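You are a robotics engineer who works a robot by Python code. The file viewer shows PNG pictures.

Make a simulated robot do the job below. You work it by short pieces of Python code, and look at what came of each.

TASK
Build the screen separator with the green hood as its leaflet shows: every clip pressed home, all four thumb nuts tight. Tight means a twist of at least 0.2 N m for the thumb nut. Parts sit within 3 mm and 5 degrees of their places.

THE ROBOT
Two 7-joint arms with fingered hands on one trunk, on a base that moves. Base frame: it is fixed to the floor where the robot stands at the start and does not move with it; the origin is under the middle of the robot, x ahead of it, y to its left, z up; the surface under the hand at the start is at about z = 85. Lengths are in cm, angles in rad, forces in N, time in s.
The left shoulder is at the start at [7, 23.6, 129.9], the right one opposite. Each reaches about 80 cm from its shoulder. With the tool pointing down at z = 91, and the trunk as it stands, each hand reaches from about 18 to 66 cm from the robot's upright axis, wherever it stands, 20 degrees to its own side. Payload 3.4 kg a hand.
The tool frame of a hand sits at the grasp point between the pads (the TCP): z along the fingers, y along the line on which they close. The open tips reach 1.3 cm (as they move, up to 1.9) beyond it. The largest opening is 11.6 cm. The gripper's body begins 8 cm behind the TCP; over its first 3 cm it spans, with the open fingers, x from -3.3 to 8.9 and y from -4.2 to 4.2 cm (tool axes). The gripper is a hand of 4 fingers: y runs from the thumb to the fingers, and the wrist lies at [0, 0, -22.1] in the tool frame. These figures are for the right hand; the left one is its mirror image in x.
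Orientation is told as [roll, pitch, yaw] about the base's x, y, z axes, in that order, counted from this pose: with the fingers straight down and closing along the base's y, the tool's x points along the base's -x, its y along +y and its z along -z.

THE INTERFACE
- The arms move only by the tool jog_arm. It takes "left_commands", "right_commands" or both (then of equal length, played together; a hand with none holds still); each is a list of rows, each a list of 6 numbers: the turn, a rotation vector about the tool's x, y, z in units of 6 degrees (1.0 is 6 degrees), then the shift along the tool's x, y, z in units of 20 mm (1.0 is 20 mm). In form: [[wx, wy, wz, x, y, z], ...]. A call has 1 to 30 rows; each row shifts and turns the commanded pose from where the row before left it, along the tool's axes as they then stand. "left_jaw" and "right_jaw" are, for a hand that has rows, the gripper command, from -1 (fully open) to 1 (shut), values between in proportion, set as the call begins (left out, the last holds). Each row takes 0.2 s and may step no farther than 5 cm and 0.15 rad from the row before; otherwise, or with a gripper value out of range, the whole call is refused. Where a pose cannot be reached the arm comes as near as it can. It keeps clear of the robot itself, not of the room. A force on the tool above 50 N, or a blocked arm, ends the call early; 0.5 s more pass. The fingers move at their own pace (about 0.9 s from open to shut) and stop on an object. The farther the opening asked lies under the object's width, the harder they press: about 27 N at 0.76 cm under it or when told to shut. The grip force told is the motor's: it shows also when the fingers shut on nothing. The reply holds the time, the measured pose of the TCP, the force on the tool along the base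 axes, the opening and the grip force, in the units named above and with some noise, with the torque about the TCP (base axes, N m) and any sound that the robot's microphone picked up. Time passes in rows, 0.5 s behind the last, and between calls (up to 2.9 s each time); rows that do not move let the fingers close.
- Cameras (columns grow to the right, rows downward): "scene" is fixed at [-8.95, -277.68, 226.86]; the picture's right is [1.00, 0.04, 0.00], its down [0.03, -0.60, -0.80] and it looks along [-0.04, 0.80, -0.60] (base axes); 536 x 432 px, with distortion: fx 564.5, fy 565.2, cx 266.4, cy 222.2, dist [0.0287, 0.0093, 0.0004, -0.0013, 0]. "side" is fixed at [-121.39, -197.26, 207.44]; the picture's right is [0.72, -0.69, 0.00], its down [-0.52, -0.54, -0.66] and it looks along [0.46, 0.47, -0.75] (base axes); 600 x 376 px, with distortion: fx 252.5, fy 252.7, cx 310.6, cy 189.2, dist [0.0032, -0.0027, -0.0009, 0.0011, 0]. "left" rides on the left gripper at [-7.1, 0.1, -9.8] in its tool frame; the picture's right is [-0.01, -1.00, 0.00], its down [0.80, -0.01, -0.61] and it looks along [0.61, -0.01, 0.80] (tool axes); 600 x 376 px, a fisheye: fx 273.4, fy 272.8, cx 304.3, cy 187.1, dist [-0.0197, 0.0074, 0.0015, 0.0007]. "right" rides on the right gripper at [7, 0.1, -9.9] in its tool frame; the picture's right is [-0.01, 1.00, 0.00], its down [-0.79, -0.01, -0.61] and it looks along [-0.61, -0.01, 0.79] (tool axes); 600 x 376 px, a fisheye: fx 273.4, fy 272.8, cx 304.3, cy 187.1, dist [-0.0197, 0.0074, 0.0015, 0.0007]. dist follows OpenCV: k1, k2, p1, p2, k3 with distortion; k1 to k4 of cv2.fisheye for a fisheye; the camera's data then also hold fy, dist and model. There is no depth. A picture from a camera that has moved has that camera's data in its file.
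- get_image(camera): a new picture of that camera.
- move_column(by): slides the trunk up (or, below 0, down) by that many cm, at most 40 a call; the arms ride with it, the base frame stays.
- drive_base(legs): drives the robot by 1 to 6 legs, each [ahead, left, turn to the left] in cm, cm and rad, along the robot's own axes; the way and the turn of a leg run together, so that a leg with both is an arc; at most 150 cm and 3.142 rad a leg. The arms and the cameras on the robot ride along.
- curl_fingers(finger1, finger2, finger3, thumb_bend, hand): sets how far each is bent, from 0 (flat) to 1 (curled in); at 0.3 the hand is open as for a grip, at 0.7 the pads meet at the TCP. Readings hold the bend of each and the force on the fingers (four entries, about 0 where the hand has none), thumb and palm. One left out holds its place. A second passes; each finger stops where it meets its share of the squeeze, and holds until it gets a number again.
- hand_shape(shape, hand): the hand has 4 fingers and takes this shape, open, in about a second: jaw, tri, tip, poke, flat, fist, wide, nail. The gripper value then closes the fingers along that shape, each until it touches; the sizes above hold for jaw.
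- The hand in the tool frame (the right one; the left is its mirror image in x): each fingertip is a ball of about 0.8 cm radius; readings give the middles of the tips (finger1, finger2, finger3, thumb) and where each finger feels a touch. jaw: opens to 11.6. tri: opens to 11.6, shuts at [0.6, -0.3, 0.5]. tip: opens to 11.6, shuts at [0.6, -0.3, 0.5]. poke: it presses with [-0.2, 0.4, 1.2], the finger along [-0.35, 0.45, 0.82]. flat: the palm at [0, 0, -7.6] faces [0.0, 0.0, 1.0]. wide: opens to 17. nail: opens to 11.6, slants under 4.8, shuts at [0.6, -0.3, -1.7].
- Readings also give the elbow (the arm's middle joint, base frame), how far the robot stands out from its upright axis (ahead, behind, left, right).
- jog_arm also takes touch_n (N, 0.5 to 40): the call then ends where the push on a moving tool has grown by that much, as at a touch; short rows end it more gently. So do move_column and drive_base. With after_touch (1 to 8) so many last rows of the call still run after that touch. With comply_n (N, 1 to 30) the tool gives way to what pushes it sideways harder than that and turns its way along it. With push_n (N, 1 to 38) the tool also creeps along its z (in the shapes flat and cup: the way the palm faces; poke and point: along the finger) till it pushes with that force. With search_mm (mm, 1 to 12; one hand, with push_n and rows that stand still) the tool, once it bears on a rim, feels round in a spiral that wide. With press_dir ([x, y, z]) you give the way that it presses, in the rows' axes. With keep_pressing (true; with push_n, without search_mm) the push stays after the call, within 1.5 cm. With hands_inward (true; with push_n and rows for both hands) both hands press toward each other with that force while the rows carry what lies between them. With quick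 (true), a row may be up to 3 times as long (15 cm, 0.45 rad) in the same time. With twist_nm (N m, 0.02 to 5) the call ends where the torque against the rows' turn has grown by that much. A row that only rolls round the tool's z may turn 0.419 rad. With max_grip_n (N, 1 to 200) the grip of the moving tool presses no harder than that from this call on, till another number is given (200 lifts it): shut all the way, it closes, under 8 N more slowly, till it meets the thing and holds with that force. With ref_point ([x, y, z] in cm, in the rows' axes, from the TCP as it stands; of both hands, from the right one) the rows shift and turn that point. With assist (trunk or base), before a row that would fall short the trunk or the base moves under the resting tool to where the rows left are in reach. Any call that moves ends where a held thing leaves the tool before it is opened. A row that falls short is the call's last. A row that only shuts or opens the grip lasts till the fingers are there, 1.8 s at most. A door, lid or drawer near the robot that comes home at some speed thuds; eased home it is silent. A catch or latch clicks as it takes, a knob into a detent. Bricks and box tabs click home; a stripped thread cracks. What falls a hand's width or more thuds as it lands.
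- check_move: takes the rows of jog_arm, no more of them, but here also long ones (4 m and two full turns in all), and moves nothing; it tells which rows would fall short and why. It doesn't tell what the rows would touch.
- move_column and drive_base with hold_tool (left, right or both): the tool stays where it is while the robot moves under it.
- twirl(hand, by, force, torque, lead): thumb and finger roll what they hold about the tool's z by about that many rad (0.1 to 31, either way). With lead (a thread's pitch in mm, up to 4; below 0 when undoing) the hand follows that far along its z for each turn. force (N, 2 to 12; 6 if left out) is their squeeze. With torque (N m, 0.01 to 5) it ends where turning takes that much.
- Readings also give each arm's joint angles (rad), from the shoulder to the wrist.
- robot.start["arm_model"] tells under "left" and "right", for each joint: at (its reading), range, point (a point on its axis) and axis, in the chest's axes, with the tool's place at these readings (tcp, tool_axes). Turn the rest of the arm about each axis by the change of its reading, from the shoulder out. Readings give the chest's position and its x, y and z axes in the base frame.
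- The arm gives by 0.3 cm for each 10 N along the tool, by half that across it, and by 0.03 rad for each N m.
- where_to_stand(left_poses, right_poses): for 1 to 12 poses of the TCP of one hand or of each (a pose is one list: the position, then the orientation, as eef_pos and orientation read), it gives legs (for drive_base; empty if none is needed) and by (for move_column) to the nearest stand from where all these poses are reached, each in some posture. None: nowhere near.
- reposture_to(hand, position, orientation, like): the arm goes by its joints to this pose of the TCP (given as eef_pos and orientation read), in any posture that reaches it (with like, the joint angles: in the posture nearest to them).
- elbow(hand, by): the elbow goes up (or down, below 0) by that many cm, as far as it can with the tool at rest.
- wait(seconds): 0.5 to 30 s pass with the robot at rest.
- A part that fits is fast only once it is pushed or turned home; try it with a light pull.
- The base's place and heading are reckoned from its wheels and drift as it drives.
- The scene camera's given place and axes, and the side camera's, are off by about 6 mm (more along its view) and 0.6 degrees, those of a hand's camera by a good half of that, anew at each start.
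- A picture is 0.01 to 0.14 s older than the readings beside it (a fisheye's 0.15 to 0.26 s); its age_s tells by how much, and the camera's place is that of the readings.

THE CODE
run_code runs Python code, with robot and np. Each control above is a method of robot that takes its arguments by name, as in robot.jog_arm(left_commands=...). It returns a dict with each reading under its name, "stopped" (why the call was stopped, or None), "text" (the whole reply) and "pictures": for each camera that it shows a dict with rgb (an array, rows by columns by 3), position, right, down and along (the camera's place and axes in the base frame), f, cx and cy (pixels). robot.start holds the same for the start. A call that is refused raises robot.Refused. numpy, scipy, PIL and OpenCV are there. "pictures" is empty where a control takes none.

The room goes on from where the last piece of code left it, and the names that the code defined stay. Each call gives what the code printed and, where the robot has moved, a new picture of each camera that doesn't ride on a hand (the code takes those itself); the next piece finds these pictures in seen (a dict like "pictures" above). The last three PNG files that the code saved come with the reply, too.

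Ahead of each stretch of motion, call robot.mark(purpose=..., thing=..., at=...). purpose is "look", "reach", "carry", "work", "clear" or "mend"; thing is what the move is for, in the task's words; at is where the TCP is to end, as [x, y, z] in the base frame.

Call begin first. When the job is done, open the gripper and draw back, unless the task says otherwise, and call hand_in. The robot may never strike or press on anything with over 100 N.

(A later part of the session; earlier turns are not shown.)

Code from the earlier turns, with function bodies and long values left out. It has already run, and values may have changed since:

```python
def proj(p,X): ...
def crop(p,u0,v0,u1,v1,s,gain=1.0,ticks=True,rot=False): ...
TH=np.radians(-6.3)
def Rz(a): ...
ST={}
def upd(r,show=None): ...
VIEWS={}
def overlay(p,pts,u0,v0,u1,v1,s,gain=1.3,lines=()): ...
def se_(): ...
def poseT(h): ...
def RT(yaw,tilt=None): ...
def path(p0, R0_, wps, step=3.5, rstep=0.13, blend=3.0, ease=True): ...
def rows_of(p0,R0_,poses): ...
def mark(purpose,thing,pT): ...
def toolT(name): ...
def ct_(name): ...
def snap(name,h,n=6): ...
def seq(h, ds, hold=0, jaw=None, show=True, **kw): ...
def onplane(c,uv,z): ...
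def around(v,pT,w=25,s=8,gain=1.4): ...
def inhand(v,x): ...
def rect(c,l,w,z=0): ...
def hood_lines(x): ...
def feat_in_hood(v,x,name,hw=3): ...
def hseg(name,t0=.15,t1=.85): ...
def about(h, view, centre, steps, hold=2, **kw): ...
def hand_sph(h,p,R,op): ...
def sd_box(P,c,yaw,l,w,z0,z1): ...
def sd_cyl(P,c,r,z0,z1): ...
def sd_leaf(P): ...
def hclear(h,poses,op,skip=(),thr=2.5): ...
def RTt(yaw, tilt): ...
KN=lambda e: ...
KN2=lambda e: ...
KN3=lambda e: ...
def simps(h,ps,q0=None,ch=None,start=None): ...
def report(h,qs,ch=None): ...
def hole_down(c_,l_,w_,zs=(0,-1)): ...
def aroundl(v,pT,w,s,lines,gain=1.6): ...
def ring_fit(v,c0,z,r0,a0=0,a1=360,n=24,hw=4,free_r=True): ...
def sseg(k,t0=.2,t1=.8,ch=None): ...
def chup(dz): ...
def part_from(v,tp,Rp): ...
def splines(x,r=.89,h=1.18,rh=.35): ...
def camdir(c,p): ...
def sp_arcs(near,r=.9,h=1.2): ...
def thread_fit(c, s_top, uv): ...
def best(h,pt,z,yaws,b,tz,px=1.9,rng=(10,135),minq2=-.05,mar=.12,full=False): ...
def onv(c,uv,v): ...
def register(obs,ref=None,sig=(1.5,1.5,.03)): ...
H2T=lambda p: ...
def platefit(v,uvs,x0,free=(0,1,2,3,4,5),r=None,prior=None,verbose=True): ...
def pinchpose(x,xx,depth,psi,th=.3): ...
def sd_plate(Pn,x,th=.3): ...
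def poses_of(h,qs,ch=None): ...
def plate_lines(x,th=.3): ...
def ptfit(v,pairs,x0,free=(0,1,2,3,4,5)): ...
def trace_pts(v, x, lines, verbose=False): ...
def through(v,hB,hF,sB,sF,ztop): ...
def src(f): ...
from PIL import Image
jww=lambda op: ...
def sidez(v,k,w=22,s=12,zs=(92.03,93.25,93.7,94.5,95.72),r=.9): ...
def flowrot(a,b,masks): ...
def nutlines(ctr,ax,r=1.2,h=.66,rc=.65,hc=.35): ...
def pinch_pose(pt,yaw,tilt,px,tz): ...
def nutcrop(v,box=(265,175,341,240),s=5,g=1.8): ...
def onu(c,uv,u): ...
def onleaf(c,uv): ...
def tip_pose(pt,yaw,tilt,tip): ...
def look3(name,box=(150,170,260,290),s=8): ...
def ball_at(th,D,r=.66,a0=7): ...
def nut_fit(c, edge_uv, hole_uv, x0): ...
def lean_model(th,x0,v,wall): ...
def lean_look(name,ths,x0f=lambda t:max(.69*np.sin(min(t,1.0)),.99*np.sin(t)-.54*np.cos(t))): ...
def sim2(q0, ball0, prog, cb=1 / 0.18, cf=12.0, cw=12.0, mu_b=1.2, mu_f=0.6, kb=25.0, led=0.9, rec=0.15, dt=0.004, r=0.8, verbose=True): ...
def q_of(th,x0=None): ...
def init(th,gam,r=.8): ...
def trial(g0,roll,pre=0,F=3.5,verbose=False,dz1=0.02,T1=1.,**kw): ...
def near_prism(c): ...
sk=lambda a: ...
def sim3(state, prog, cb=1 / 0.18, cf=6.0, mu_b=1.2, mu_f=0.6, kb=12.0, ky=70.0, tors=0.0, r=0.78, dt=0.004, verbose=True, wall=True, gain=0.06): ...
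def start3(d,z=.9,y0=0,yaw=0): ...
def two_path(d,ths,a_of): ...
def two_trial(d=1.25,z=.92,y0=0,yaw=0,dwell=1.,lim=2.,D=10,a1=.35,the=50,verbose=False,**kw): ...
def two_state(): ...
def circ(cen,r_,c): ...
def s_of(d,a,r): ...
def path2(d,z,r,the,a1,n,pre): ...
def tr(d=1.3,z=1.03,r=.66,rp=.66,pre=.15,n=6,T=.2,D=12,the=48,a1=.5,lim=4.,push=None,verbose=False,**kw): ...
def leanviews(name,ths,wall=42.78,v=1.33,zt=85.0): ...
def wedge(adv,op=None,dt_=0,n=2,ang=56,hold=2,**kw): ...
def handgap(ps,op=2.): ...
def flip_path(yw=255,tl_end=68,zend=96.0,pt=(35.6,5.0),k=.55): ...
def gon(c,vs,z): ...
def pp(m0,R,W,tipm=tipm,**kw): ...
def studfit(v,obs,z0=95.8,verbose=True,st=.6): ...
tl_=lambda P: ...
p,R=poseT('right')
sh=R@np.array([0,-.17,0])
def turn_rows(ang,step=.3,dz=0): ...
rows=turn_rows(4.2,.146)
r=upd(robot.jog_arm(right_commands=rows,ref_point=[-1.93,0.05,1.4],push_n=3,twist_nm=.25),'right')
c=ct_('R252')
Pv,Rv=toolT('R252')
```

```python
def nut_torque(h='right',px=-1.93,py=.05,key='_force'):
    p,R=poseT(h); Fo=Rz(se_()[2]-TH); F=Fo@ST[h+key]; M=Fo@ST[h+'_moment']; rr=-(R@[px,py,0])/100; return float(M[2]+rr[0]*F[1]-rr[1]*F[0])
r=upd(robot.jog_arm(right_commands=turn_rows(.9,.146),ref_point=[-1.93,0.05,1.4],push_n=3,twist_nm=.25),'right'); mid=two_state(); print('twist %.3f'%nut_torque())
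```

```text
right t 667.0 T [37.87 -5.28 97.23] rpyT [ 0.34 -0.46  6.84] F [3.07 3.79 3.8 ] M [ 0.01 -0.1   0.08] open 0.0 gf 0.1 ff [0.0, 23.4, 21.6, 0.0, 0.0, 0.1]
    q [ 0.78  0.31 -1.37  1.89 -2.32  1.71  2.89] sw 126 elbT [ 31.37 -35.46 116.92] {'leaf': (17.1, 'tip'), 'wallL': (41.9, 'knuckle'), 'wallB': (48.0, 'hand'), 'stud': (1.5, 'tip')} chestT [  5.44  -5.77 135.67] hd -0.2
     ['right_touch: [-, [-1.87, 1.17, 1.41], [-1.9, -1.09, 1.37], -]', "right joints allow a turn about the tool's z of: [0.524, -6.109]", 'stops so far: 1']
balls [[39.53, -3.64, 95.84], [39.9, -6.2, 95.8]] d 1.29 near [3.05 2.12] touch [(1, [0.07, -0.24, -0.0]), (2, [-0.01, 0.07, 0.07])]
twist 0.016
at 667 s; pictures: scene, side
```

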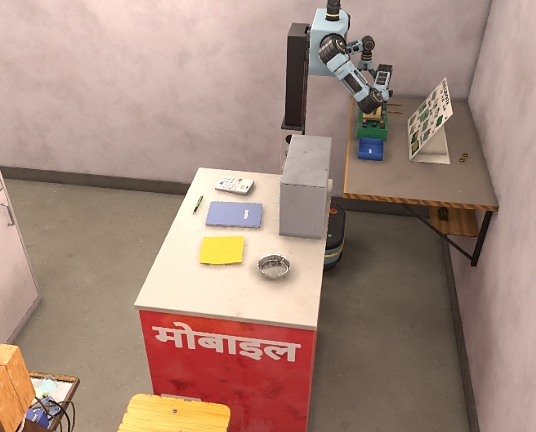

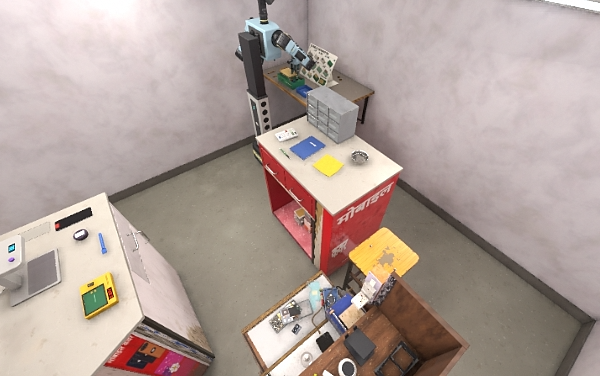

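```python
r=upd(robot.hand_shape(shape='jaw',hand='right'),'right')
snap('R253','right',n=1); c=ct_('R253'); Pv,Rv=toolT('R253'); print(Pv)
Image.fromarray(crop(c,262,160,346,235,12,1.2)).save('/tmp/a.png'); Image.fromarray(VIEWS['R253']['p']['rgb']).resize((1200,752)).save('/tmp/b.png')
```

```text
right t 667.9 T [37.72 -5.52 97.02] rpyT [ 0.17 -0.11  7.01] F [ 0.03  0.61 -0.3 ] M [ 0.01 -0.02  0.  ] open 11.6 gf 0.1 ff [0.0, 0.1, 0.0, 0.1, 0.1, 0.0]
    q [ 0.77  0.31 -1.37  1.89 -2.32  1.71  2.88] sw 126 elbT [ 31.28 -35.37 116.93] {'leaf': (17.2, 'tip'), 'wallL': (42.0, 'knuckle'), 'wallB': (48.1, 'hand'), 'stud': (1.4, 'tip')} chestT [  5.41  -5.83 135.66] hd -0.2
     ['stops so far: 1']
[37.72 -5.5  96.96]
at 668 s; pictures: scene, side, a.png, b.png
```

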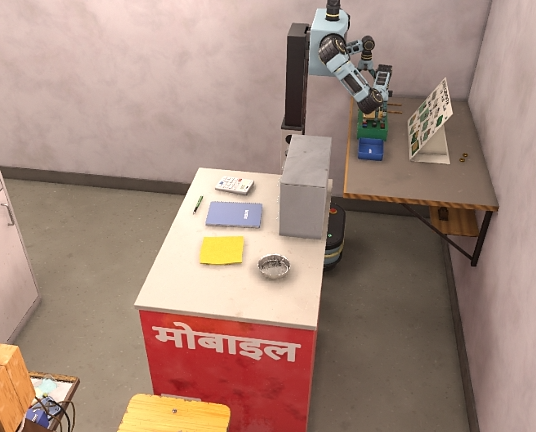

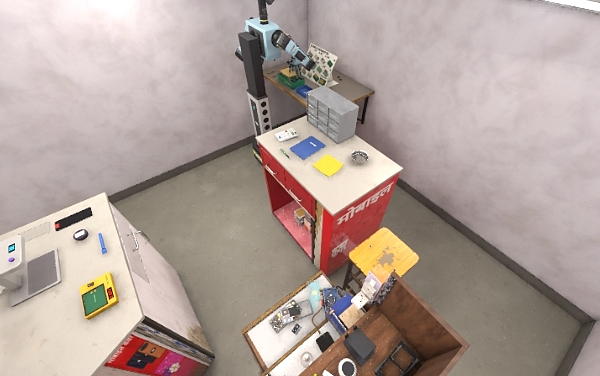

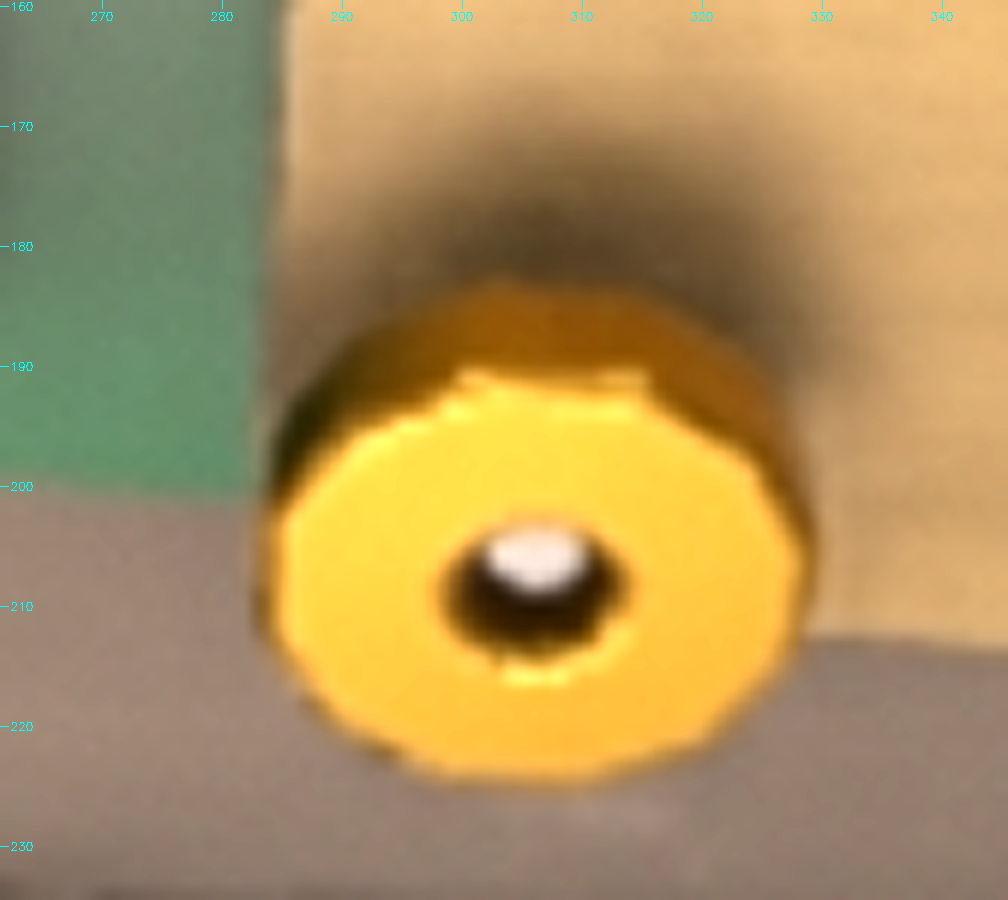

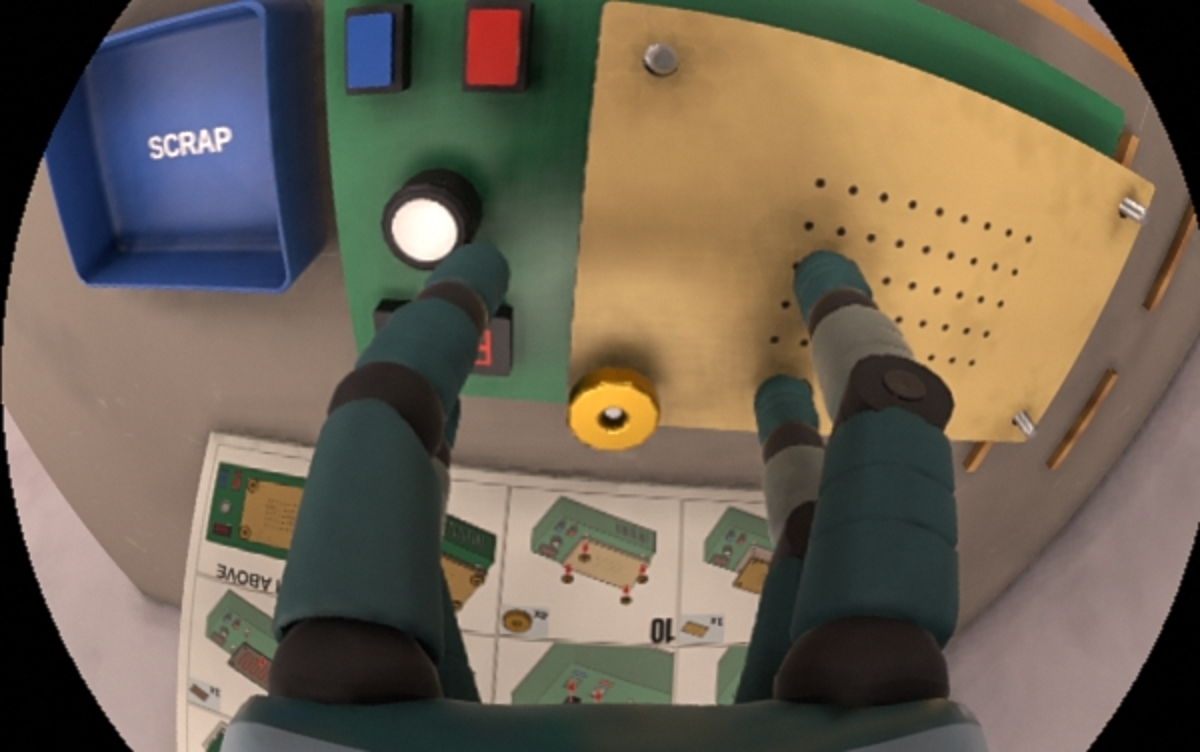

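```python
sB=onplane(c,(306.3,205.7),95.85); print('stud',sB.round(2),'FR',onplane(c,(329.7,30),95.85).round(2))
def nut_depth(c,stud_uv,hole_uv,zs=95.85):
    s=onplane(c,stud_uv,zs); zz=np.linspace(zs-.5,zs+1.,151); return round(float(zz[np.argmin([np.linalg.norm(proj(c,[s[0],s[1],z])-hole_uv) for z in zz])]-zs),2)
print('nut top over stud top',nut_depth(c,(306.3,205.7),np.array((306,209.))))
def orbit(cen,a0,turns,n,Rc,z0,z1):
    a=np.radians(a0)-2*np.pi*turns*np.arange(n+1)/n; return np.c_[cen[0]+Rc*np.cos(a),cen[1]+Rc*np.sin(a),np.linspace(z0,z1,n+1)]
p,R=poseT('right'); f2=np.array([-1.9,6.6,.5]); print('finger2',(p+R@f2).round(2))
O_=orbit(sB,90,27/14,27,1.97,95.9,95.78); pts=[np.array([38.3,-.6,96.25]),np.array([38.8,-2.7,95.95])]+list(O_)
ps=[(a-R@f2,R) for a in pts]; print(len(ps),hclear('right',ps,11.6,skip=('nutA',)),robot.check_move(right_commands=rows_of(p,R,ps))['text'][:100])
```

```text
stud [39.67 -5.09 95.85] FR [31.05 -5.25 95.85]
nut top over stud top 0.26
finger2 [38.8   1.26 96.54]
30 {'disp': 2.46, 'gold': 0.34, 'sFR': 1.79, 'sBR': 0.66, 'knob': 2.03, 'spBR': 1.97} every row is in reach
right fingertips at the last pose, as now bent (base frame): [[34.3, -7.3, 95.
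at 668 s; pictures: scene, side
```

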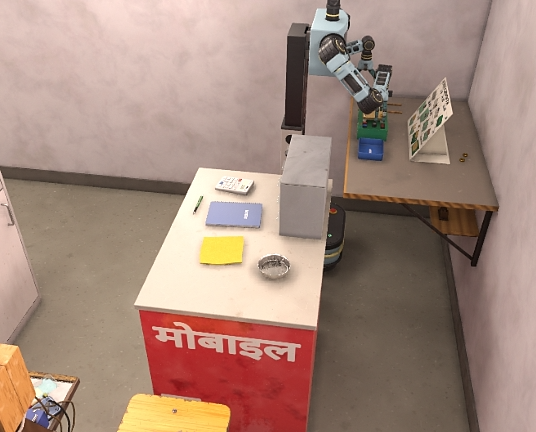

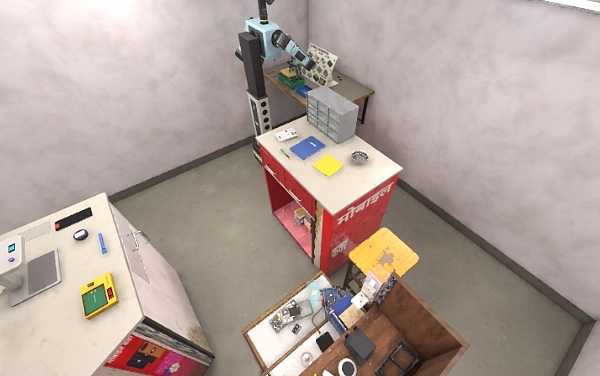

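```python
sB=np.array([39.78,-5.05]); O_=orbit(sB,90,27/14,27,1.97,95.9,95.78); pts=[np.array([38.4,-.6,96.25]),np.array([38.9,-2.7,95.95])]+list(O_)
ps=[(a-R@f2,R) for a in pts]
mark('work','thumb nut',ps[-1][0])
r=upd(robot.jog_arm(right_commands=rows_of(p,R,ps)),'right'); two_state()
snap('R254','right',n=1); c=ct_('R254'); Pv,Rv=toolT('R254'); print(Pv)
Image.fromarray(around('R254',[*sB,95.8],40,11,1.1)).save('/tmp/a.png')
```

```text
right t 674.5 T [37.94 -9.8  96.14] rpyT [ 0.17 -0.11  7.01] F [ 0.11 -0.09  0.9 ] M [0.   0.   0.01] open 11.55 gf 0.1 ff [0.1, 0.3, 0.1, 0.0, 0.1, 0.0]
    q [ 0.74  0.47 -1.35  1.98 -2.31  1.67  2.83] sw 123 elbT [ 29.87 -39.66 117.47] {'leaf': (16.6, 'tip'), 'wallL': (46.5, 'knuckle'), 'wallB': (47.8, 'hand'), 'stud': (1.4, 'tip')} chestT [  5.46  -5.81 135.76] hd -0.2
     ["right joints allow a turn about the tool's z of: [0.524, -6.109]", 'stops so far: 1']
balls [[39.01, -2.93, 95.75], [40.55, -16.13, 95.58]] d 6.64 near [ 6.61 -6.65] touch []
[37.99 -9.86 96.18]
at 675 s; pictures: scene, side, a.png
```

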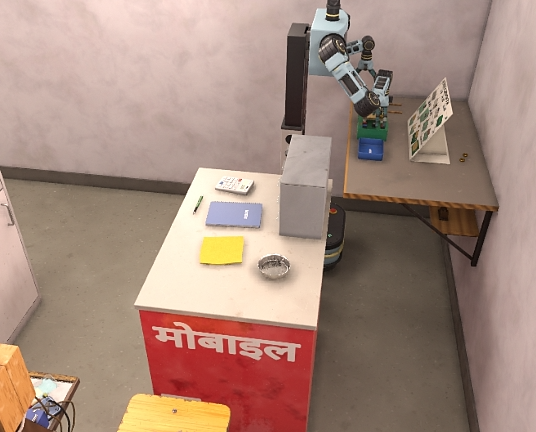

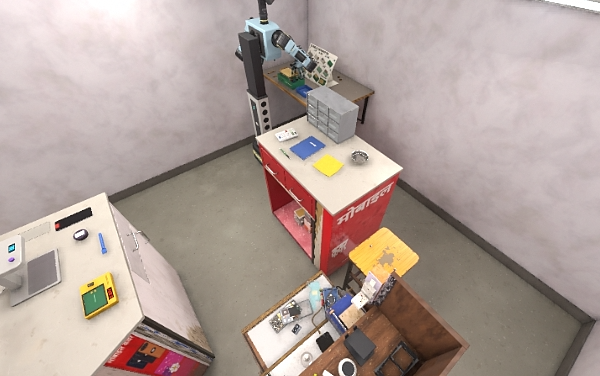

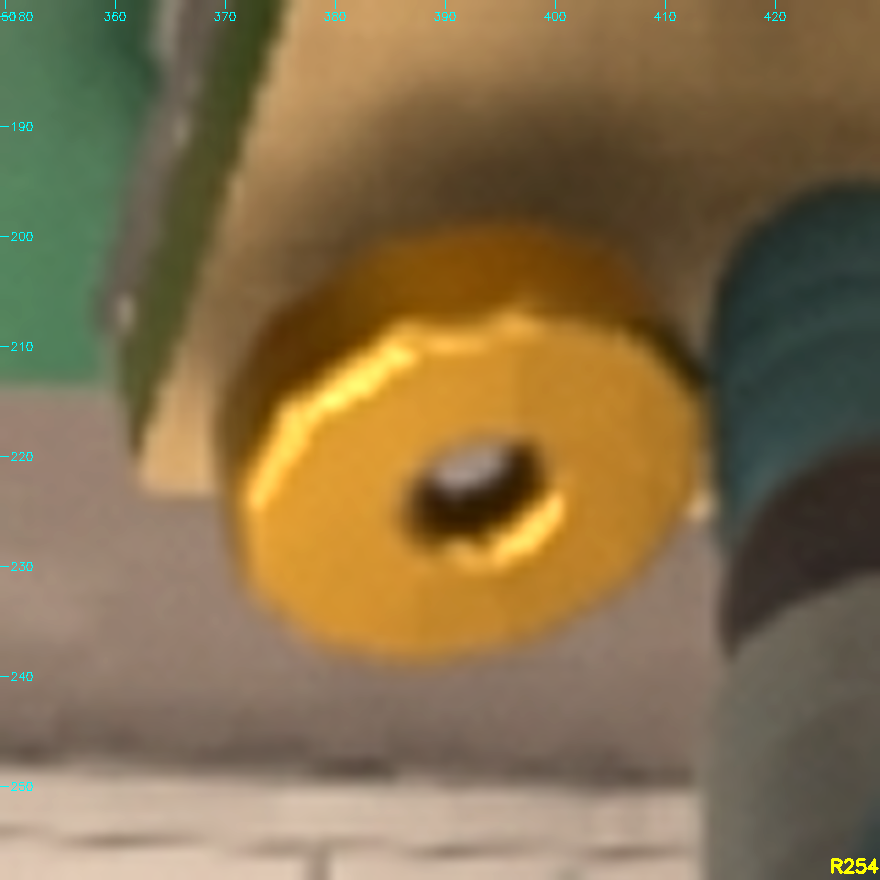

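```python
print('target tcp',ps[-1][0].round(2),'ball',pts[-1].round(2))
print('stud',onplane(c,(391.8,220.5),95.75).round(2),onplane(c,(391.8,220.5),95.85).round(2),'depth',nut_depth(c,(391.8,220.5),np.array((392.8,223.5)),95.75))
tp=np.array(ST['right_fingertips']); print(tp,(Pv+Rv@tp[1]).round(2))
snap('R255','right',n=6); c=ct_('R255'); Pv,Rv=toolT('R255')
s_=onplane(c,(391.8,220.5),95.75)
ln=nutlines(s_+[0,0,.25-.345],[0,0,-1.],h=.69,hc=.3)+[circ(Pv+Rv@tp[1],.8,c)]
Image.fromarray(overlay(c,{},355,185,450,250,11,1.1,lines=ln)).save('/tmp/a.png')
Image.fromarray(crop(c,362,192,422,246,16,1.)).save('/tmp/b.png')
```

```text
target tcp [ 37.84 -10.06  96.26] ball [38.93 -3.28 95.78]
stud [39.96 -4.86 95.75] [39.86 -4.92 95.85] depth 0.23
[[ 1.93  6.61  0.54]
 [-1.9   6.69  0.41]
 [-1.82 -6.6   0.54]
 [ 1.87 -6.65  0.45]] [39.06 -2.98 95.8 ]
at 675 s; pictures: a.png, b.png
```

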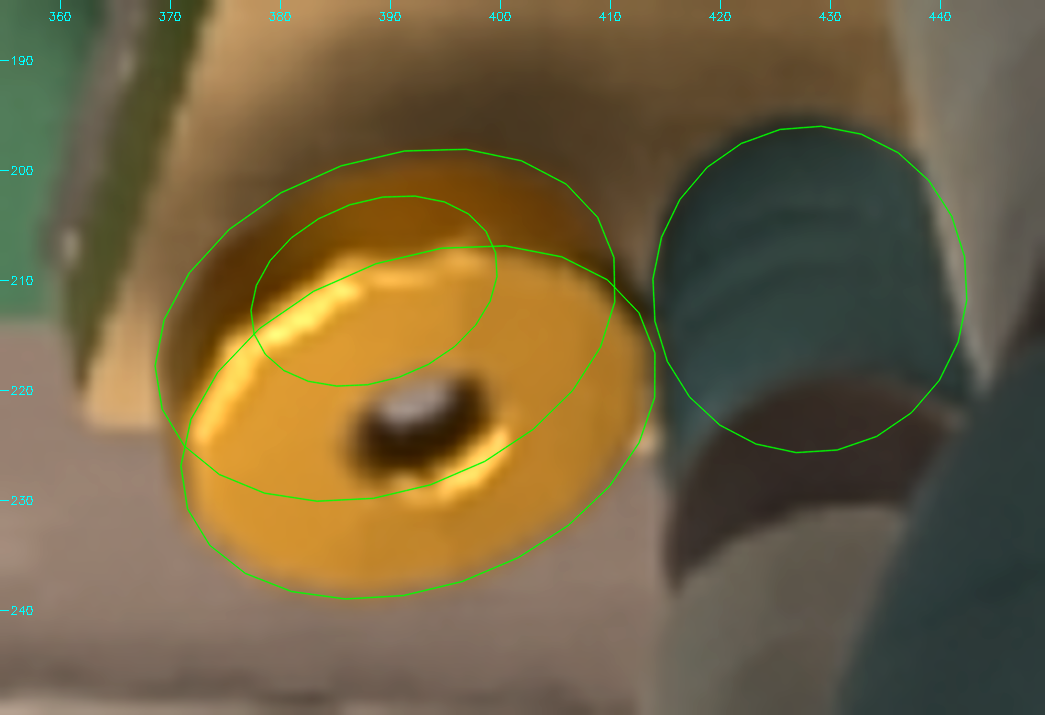

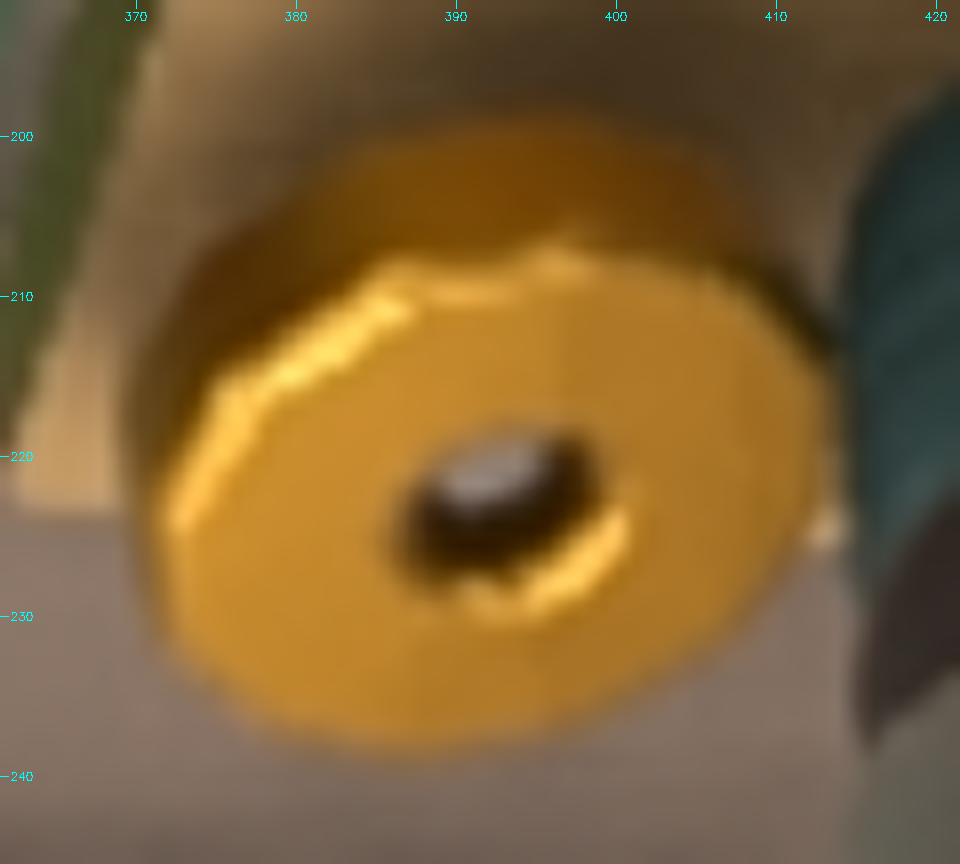

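```python
def vang(c,ctr_uv,vs,z):
    o=onplane(c,ctr_uv,z); d=np.array([onplane(c,uv,z)-o for uv in vs]); a=np.degrees(np.arctan2(d[:,1],d[:,0])); print((a%30).round(0),np.hypot(d[:,0],d[:,1]).round(2))
vang(c,(392.8,223.5),[(372.5,224),(376,216),(386.5,208.5),(397,207.5),(407,210),(413,216)],96.05)
vang(ct_('R253'),(306,209),[(301,191.5),(315,192),(324.5,198),(328.5,207),(285,202),(291,195.5),(296,223),(310,224.5),(320.5,221)],96.05)
```

```text
[6. 7. 5. 8. 5. 2.] [1.12 1.19 1.22 1.13 1.1  1.15]
[19. 15. 15. 13. 12. 16.  9. 18. 18.] [1.18 1.2  1.17 1.16 1.16 1.17 1.15 1.16 1.17]
at 675 s; pictures: none, as the robot has not moved
```

```python
def spin(rel,Rc,turns,dz=0,n_per=14,h='right',**kw):
    # rel: vector from the fingertip to the stud (table axes); the hand keeps its orientation
    p,R=poseT(h); a0=np.degrees(np.arctan2(-rel[1],-rel[0])); n=int(round(turns*n_per)); O_=orbit(p[:2]+np.array(rel[:2]),a0,turns,n,Rc,p[2],p[2]+dz)[1:]
    return upd(robot.jog_arm(**{h+'_commands':rows_of(p,R,[(a,R) for a in O_])},**kw),h)
r=spin((.84,-1.92),1.76,2.07,dz=-.05); two_state()
snap('R256','right',n=1); c=ct_('R256'); Pv,Rv=toolT('R256'); print(Pv)
Image.fromarray(around('R256',[39.9,-4.9,95.9],32,14,1.)).save('/tmp/a.png')
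```

```text
right t 680.9 T [ 38.68 -10.16  96.31] rpyT [ 0.29 -0.11  7.13] F [-0.92  0.09 -0.3 ] M [-0.02 -0.02  0.05] open 11.56 gf 0.1 ff [0.0, 0.9, 0.0, 0.0, 0.0, 0.0]
    q [ 0.74  0.47 -1.32  1.96 -2.31  1.67  2.8 ] sw 124 elbT [ 30.17 -39.5  117.37] {'leaf': (15.9, 'tip'), 'wallL': (46.7, 'knuckle'), 'wallB': (47.0, 'hand'), 'stud': (1.6, 'tip')} chestT [  5.41  -5.82 135.76] hd -0.2
     ['right_touch: [-, [-2.04, 6.2, 0.33], -, -]', "right joints allow a turn about the tool's z of: [0.698, -6.109]", 'stops so far: 1']
balls [[39.74, -3.22, 95.92], [41.3, -16.48, 95.74]] d 6.67 near [ 6.59 -6.65] touch [(1, [0.19, -0.53, 0.1])]
[ 38.72 -10.17  96.31]
at 681 s; pictures: scene, side, a.png
```

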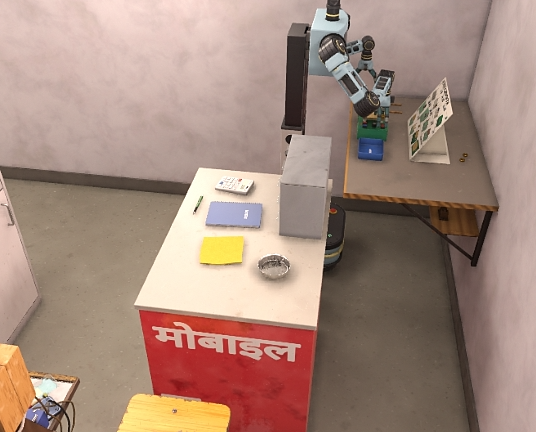

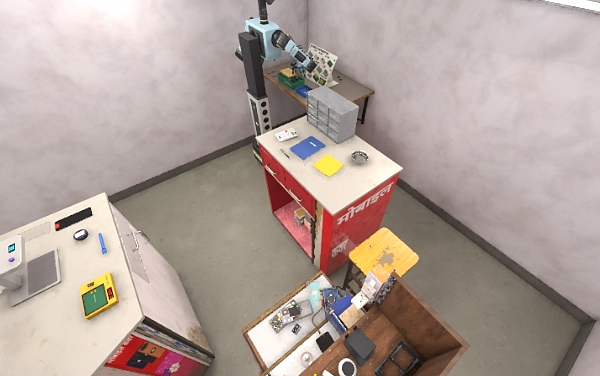

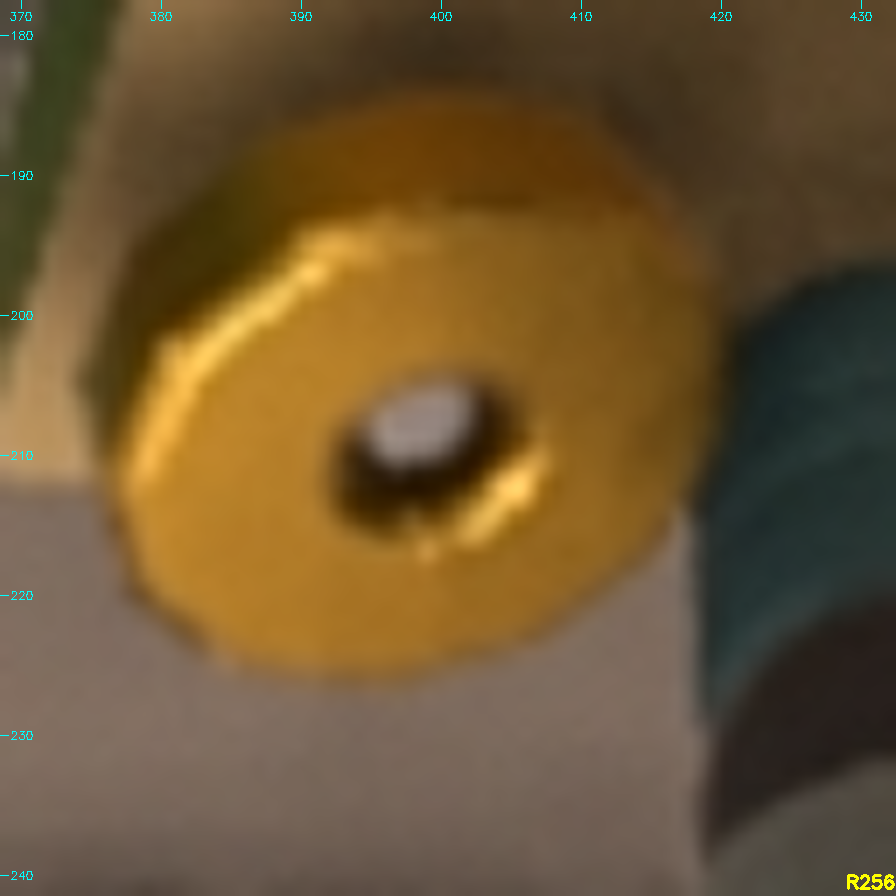

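```python
s_=onplane(c,(398.6,207.6),95.8); print(s_,nut_depth(c,(398.6,207.6),np.array((399.3,210.1)),95.8)); b_=Pv+Rv@[-1.9,6.62,.5]; print(b_)
r=spin(s_-b_,1.48,2.0,dz=-.05); two_state()
snap('R257','right',n=1); c=ct_('R257'); Pv,Rv=toolT('R257'); print(Pv)
Image.fromarray(around('R257',[39.9,-4.9,95.9],32,14,1.)).save('/tmp/a.png')
```

```text
[39.82 -5.06 95.8 ] 0.19
[39.79 -3.37 95.84]
right t 687.3 T [ 38.86 -10.31  96.18] rpyT [ 0.29 -0.11  7.13] F [-0.92  1.8   0.5 ] M [ 0.01 -0.01  0.04] open 11.55 gf 0.2 ff [0.1, 1.8, 0.0, 0.0, 0.1, 0.0]
    q [ 0.74  0.48 -1.32  1.97 -2.31  1.67  2.8 ] sw 124 elbT [ 29.68 -39.68 117.24] {'leaf': (15.8, 'tip'), 'wallL': (46.9, 'knuckle'), 'wallB': (47.0, 'hand'), 'stud': (1.7, 'tip')} chestT [  5.41  -5.86 135.58] hd -0.2
     ['right_touch: [-, [-1.87, 6.31, 0.39], -, -]', "right joints allow a turn about the tool's z of: [0.698, -6.109]", 'stops so far: 1']
balls [[39.92, -3.2, 95.91], [41.49, -16.63, 95.61]] d 6.76 near [ 6.59 -6.65] touch [(1, [0.02, -0.61, -0.08])]
[ 38.79 -10.33  96.18]
at 687 s; pictures: scene, side, a.png
```

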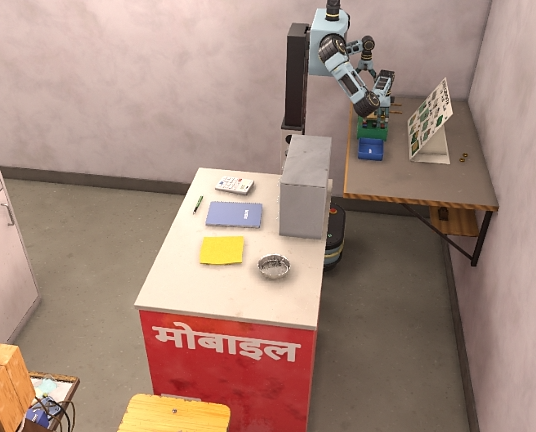

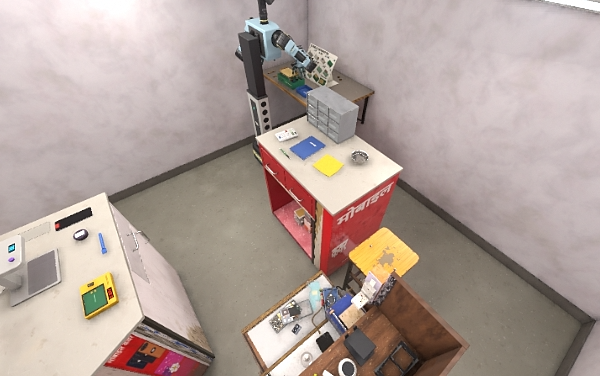

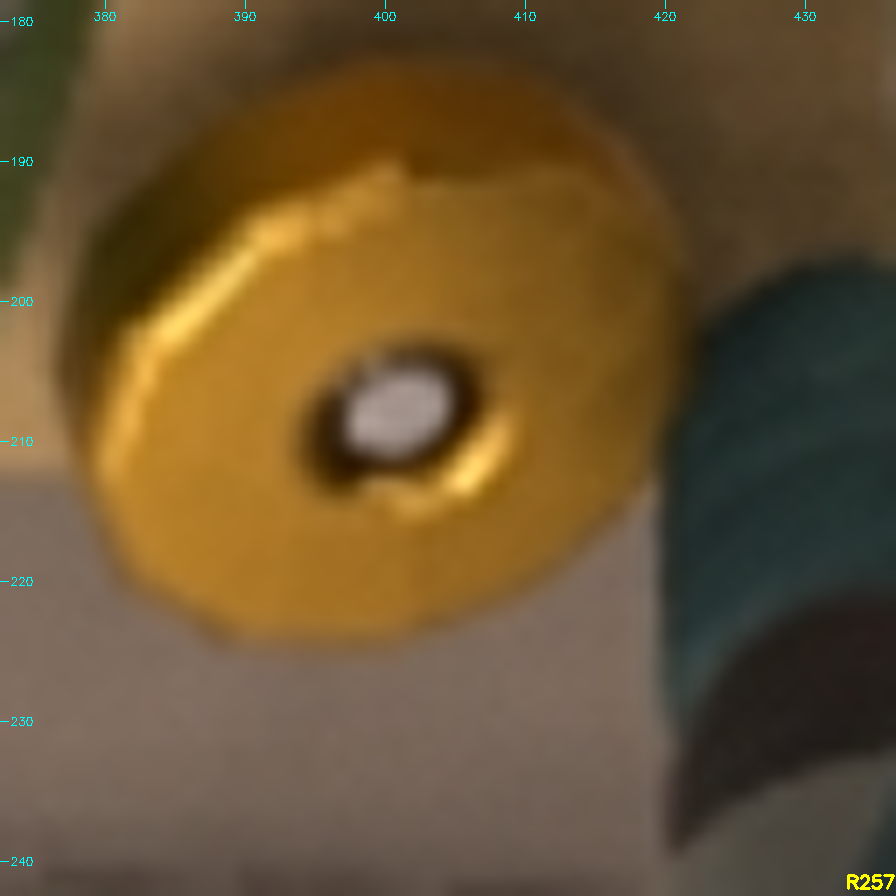

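```python
def spin(rel,rx,ry,turns,dz=0,n_per=14,h='right',**kw):
    # rel: from the unloaded fingertip to the stud (table axes); ellipse with half axes rx, ry along the tool's x, y; clockwise from above
    p,R=poseT(h); ex,ey=R[:2,0],R[:2,1]; rel=np.array(rel[:2]); a0=np.arctan2(-rel@ey/ry,-rel@ex/rx); n=int(round(turns*n_per)); a=a0+2*np.pi*turns*np.arange(1,n+1)/n
    O_=np.c_[p[:2]+rel+np.outer(rx*np.cos(a),ex)+np.outer(ry*np.sin(a),ey),p[2]+dz*np.minimum(1,np.arange(1,n+1)/6)]
    return upd(robot.jog_arm(**{h+'_commands':rows_of(p,R,[(a,R) for a in O_])},**kw),h)
s_=onplane(c,(401,207.9),95.8); b_=Pv+Rv@[-1.9,6.62,.5]; print(s_,b_)
r=spin(s_-b_,1.52,1.2,2.0,dz=-.05); two_state()
snap('R258','right',n=1); c=ct_('R258'); Pv,Rv=toolT('R258'); print(Pv)
Image.fromarray(around('R258',[39.9,-4.9,95.9],32,14,1.)).save('/tmp/a.png')
```

```text
[39.8  -5.15 95.8 ] [39.87 -3.52 95.72]
right t 693.5 T [ 38.75 -10.77  96.23] rpyT [ 0.29 -0.11  7.13] F [0.95 2.13 0.2 ] M [ 0.03  0.02 -0.01] open 11.56 gf 0.1 ff [0.0, 2.5, 0.1, 0.0, 0.1, 0.1]
    q [ 0.74  0.49 -1.33  1.98 -2.31  1.66  2.8 ] sw 123 elbT [ 29.85 -39.95 117.36] {'leaf': (15.9, 'tip'), 'wallL': (47.3, 'knuckle'), 'wallB': (47.1, 'hand'), 'stud': (2.2, 'tip')} chestT [  5.39  -5.9  135.58] hd -0.2
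     ['right_touch: [-, [-1.85, 6.7, 0.52], -, -]', "right joints allow a turn about the tool's z of: [0.698, -6.109]", 'stops so far: 1']
balls [[39.76, -3.36, 96.05], [41.38, -17.09, 95.66]] d 6.92 near [ 6.59 -6.65] touch [(1, [-0.0, -0.53, -0.3])]
[ 38.74 -10.73  96.23]
at 693 s; pictures: scene, side, a.png
```

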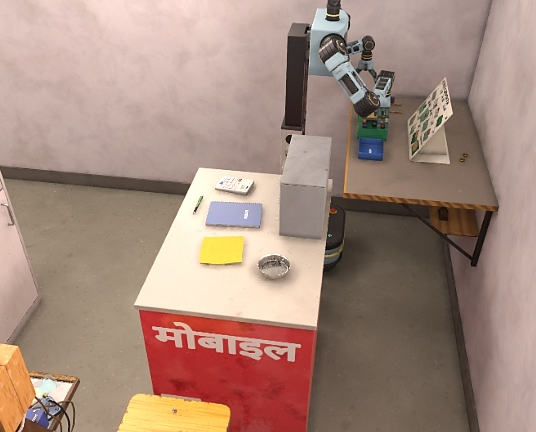

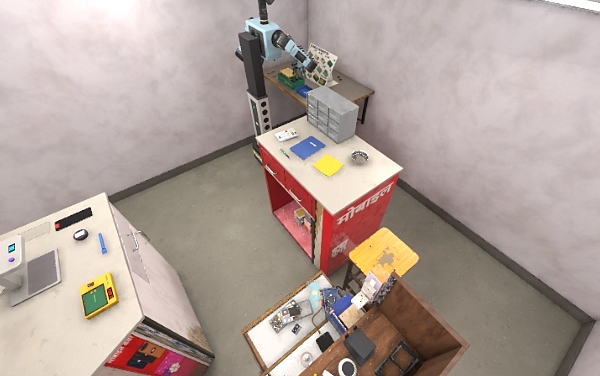

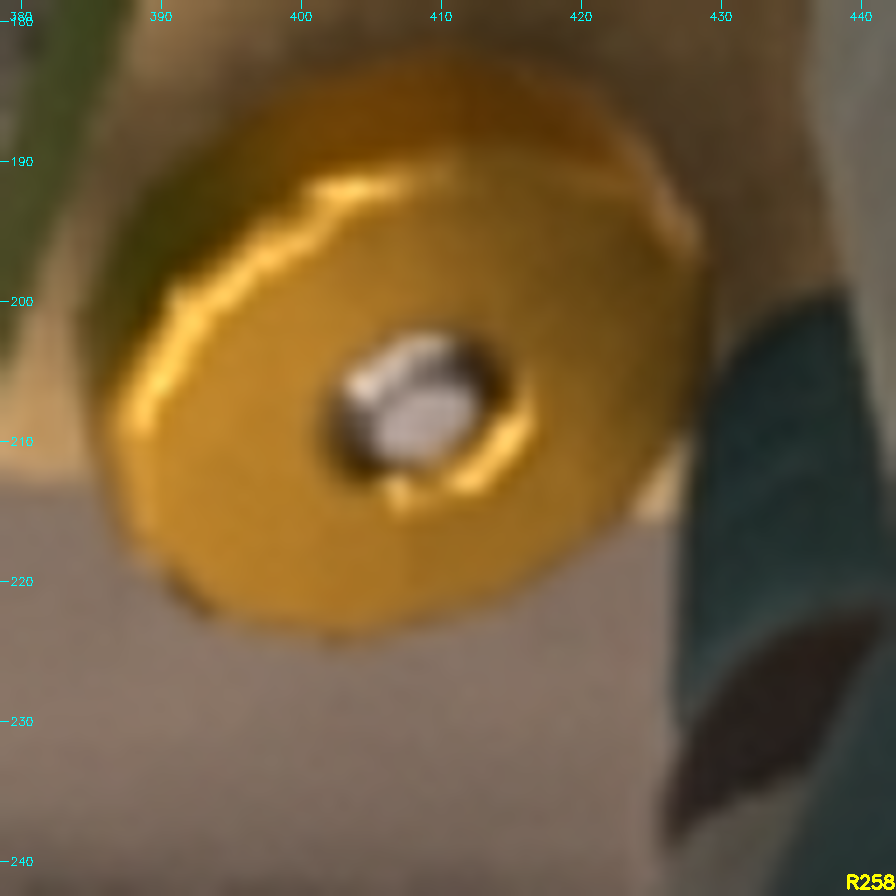

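```python
vang(c,(408.3,207.6),[(388,208),(391,199.5),(401,192),(412,189),(423,191),(428.5,197),(403,224),(392,221.5)],95.75)
p,R=poseT('right'); sB=np.array([39.82,-5.05])
def wind(h,pts_yaws,tipm=(-1.9,0,0),rstep=.42,step=4.,blend=1.):
    # pinch point path with large turns, for quick rows
    p,R=poseT(h); tm=np.array(tipm,float); W=[(np.array(a,float),RT(y)) for a,y in pts_yaws]
    return [(a-Rr@tm,Rr) for a,Rr in path(p+R@tm,R,W,step=step,rstep=rstep,blend=blend)]
m_=p+R@[-1.9,0,0]
ps=wind('right',[(m_+[0,.8,1.6],12),([*sB,98.3],90),([*sB,98.3],190),([*sB,98.1],275),([*sB,97.3],292)])
print(len(ps),hclear('right',ps,11.6,skip=('nutA',)),handgap(ps,11.6)); print(robot.check_move(right_commands=rows_of(p,R,ps))['text'][:100])
```

```text
[ 6.  9.  9. 12. 10. 12.  7.  1.] [1.15 1.25 1.25 1.24 1.23 1.21 1.21 1.21]
14 {'gold': 1.37, 'sFR': 0.97, 'sBR': 1.36} 15.9
every row is in reach
right fingertips at the last pose, as now bent (base frame): [[44.2, -3.5, 96.
at 693 s; pictures: scene, side
```

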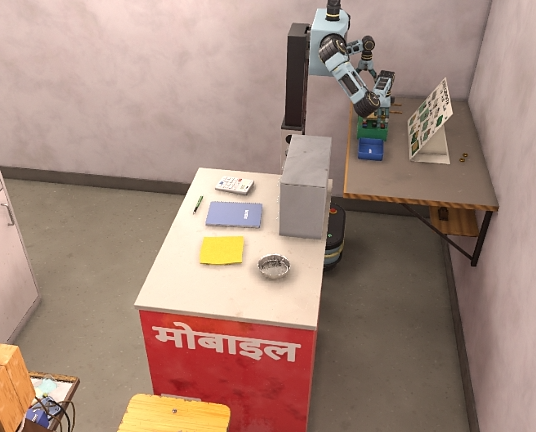

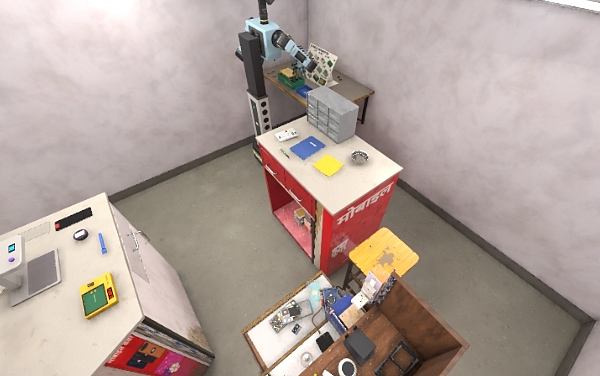

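```python
ps=wind('right',[(m_+[0,.8,1.6],12),([*sB,98.3],90),([*sB,98.3],190),([*sB,98.1],277),([*sB,97.35],294)])
mark('reach','thumb nut',ps[-1][0])
r=upd(robot.jog_arm(right_commands=rows_of(p,R,ps),quick=True),'right')
snap('R259','right',n=1); c=ct_('R259'); Pv,Rv=toolT('R259'); print(Pv)
Image.fromarray(around('R259',[39.9,-4.9,95.8],32,14,1.)).save('/tmp/a.png'); Image.fromarray(VIEWS['R259']['p']['rgb']).resize((1200,752)).save('/tmp/b.png')
```

```text
right t 696.9 T [39.2  -3.24 97.39] rpyT [  0.11  -0.06 -65.93] F [0.5  0.87 0.5 ] M [-0.    0.02  0.01] open 11.56 gf 0.0 ff [0.0, 0.0, 0.0, 0.0, 0.0, 0.0]
    q [ 1.36  0.19 -1.88  1.78 -1.87  1.28 -1.9 ] sw 88 elbT [ 38.74 -32.35 129.46] {'leaf': (15.3, 'knuckle'), 'wallL': (35.5, 'cam'), 'wallB': (44.6, 'knuckle'), 'stud': (1.5, 'tip')} chestT [  5.44  -5.9  135.58] hd -0.2
     ["right joints allow a turn about the tool's z of: [5.585, -1.047]", 'stops so far: 1']
[39.15 -3.25 97.35]
at 697 s; pictures: scene, side, a.png, b.png
```

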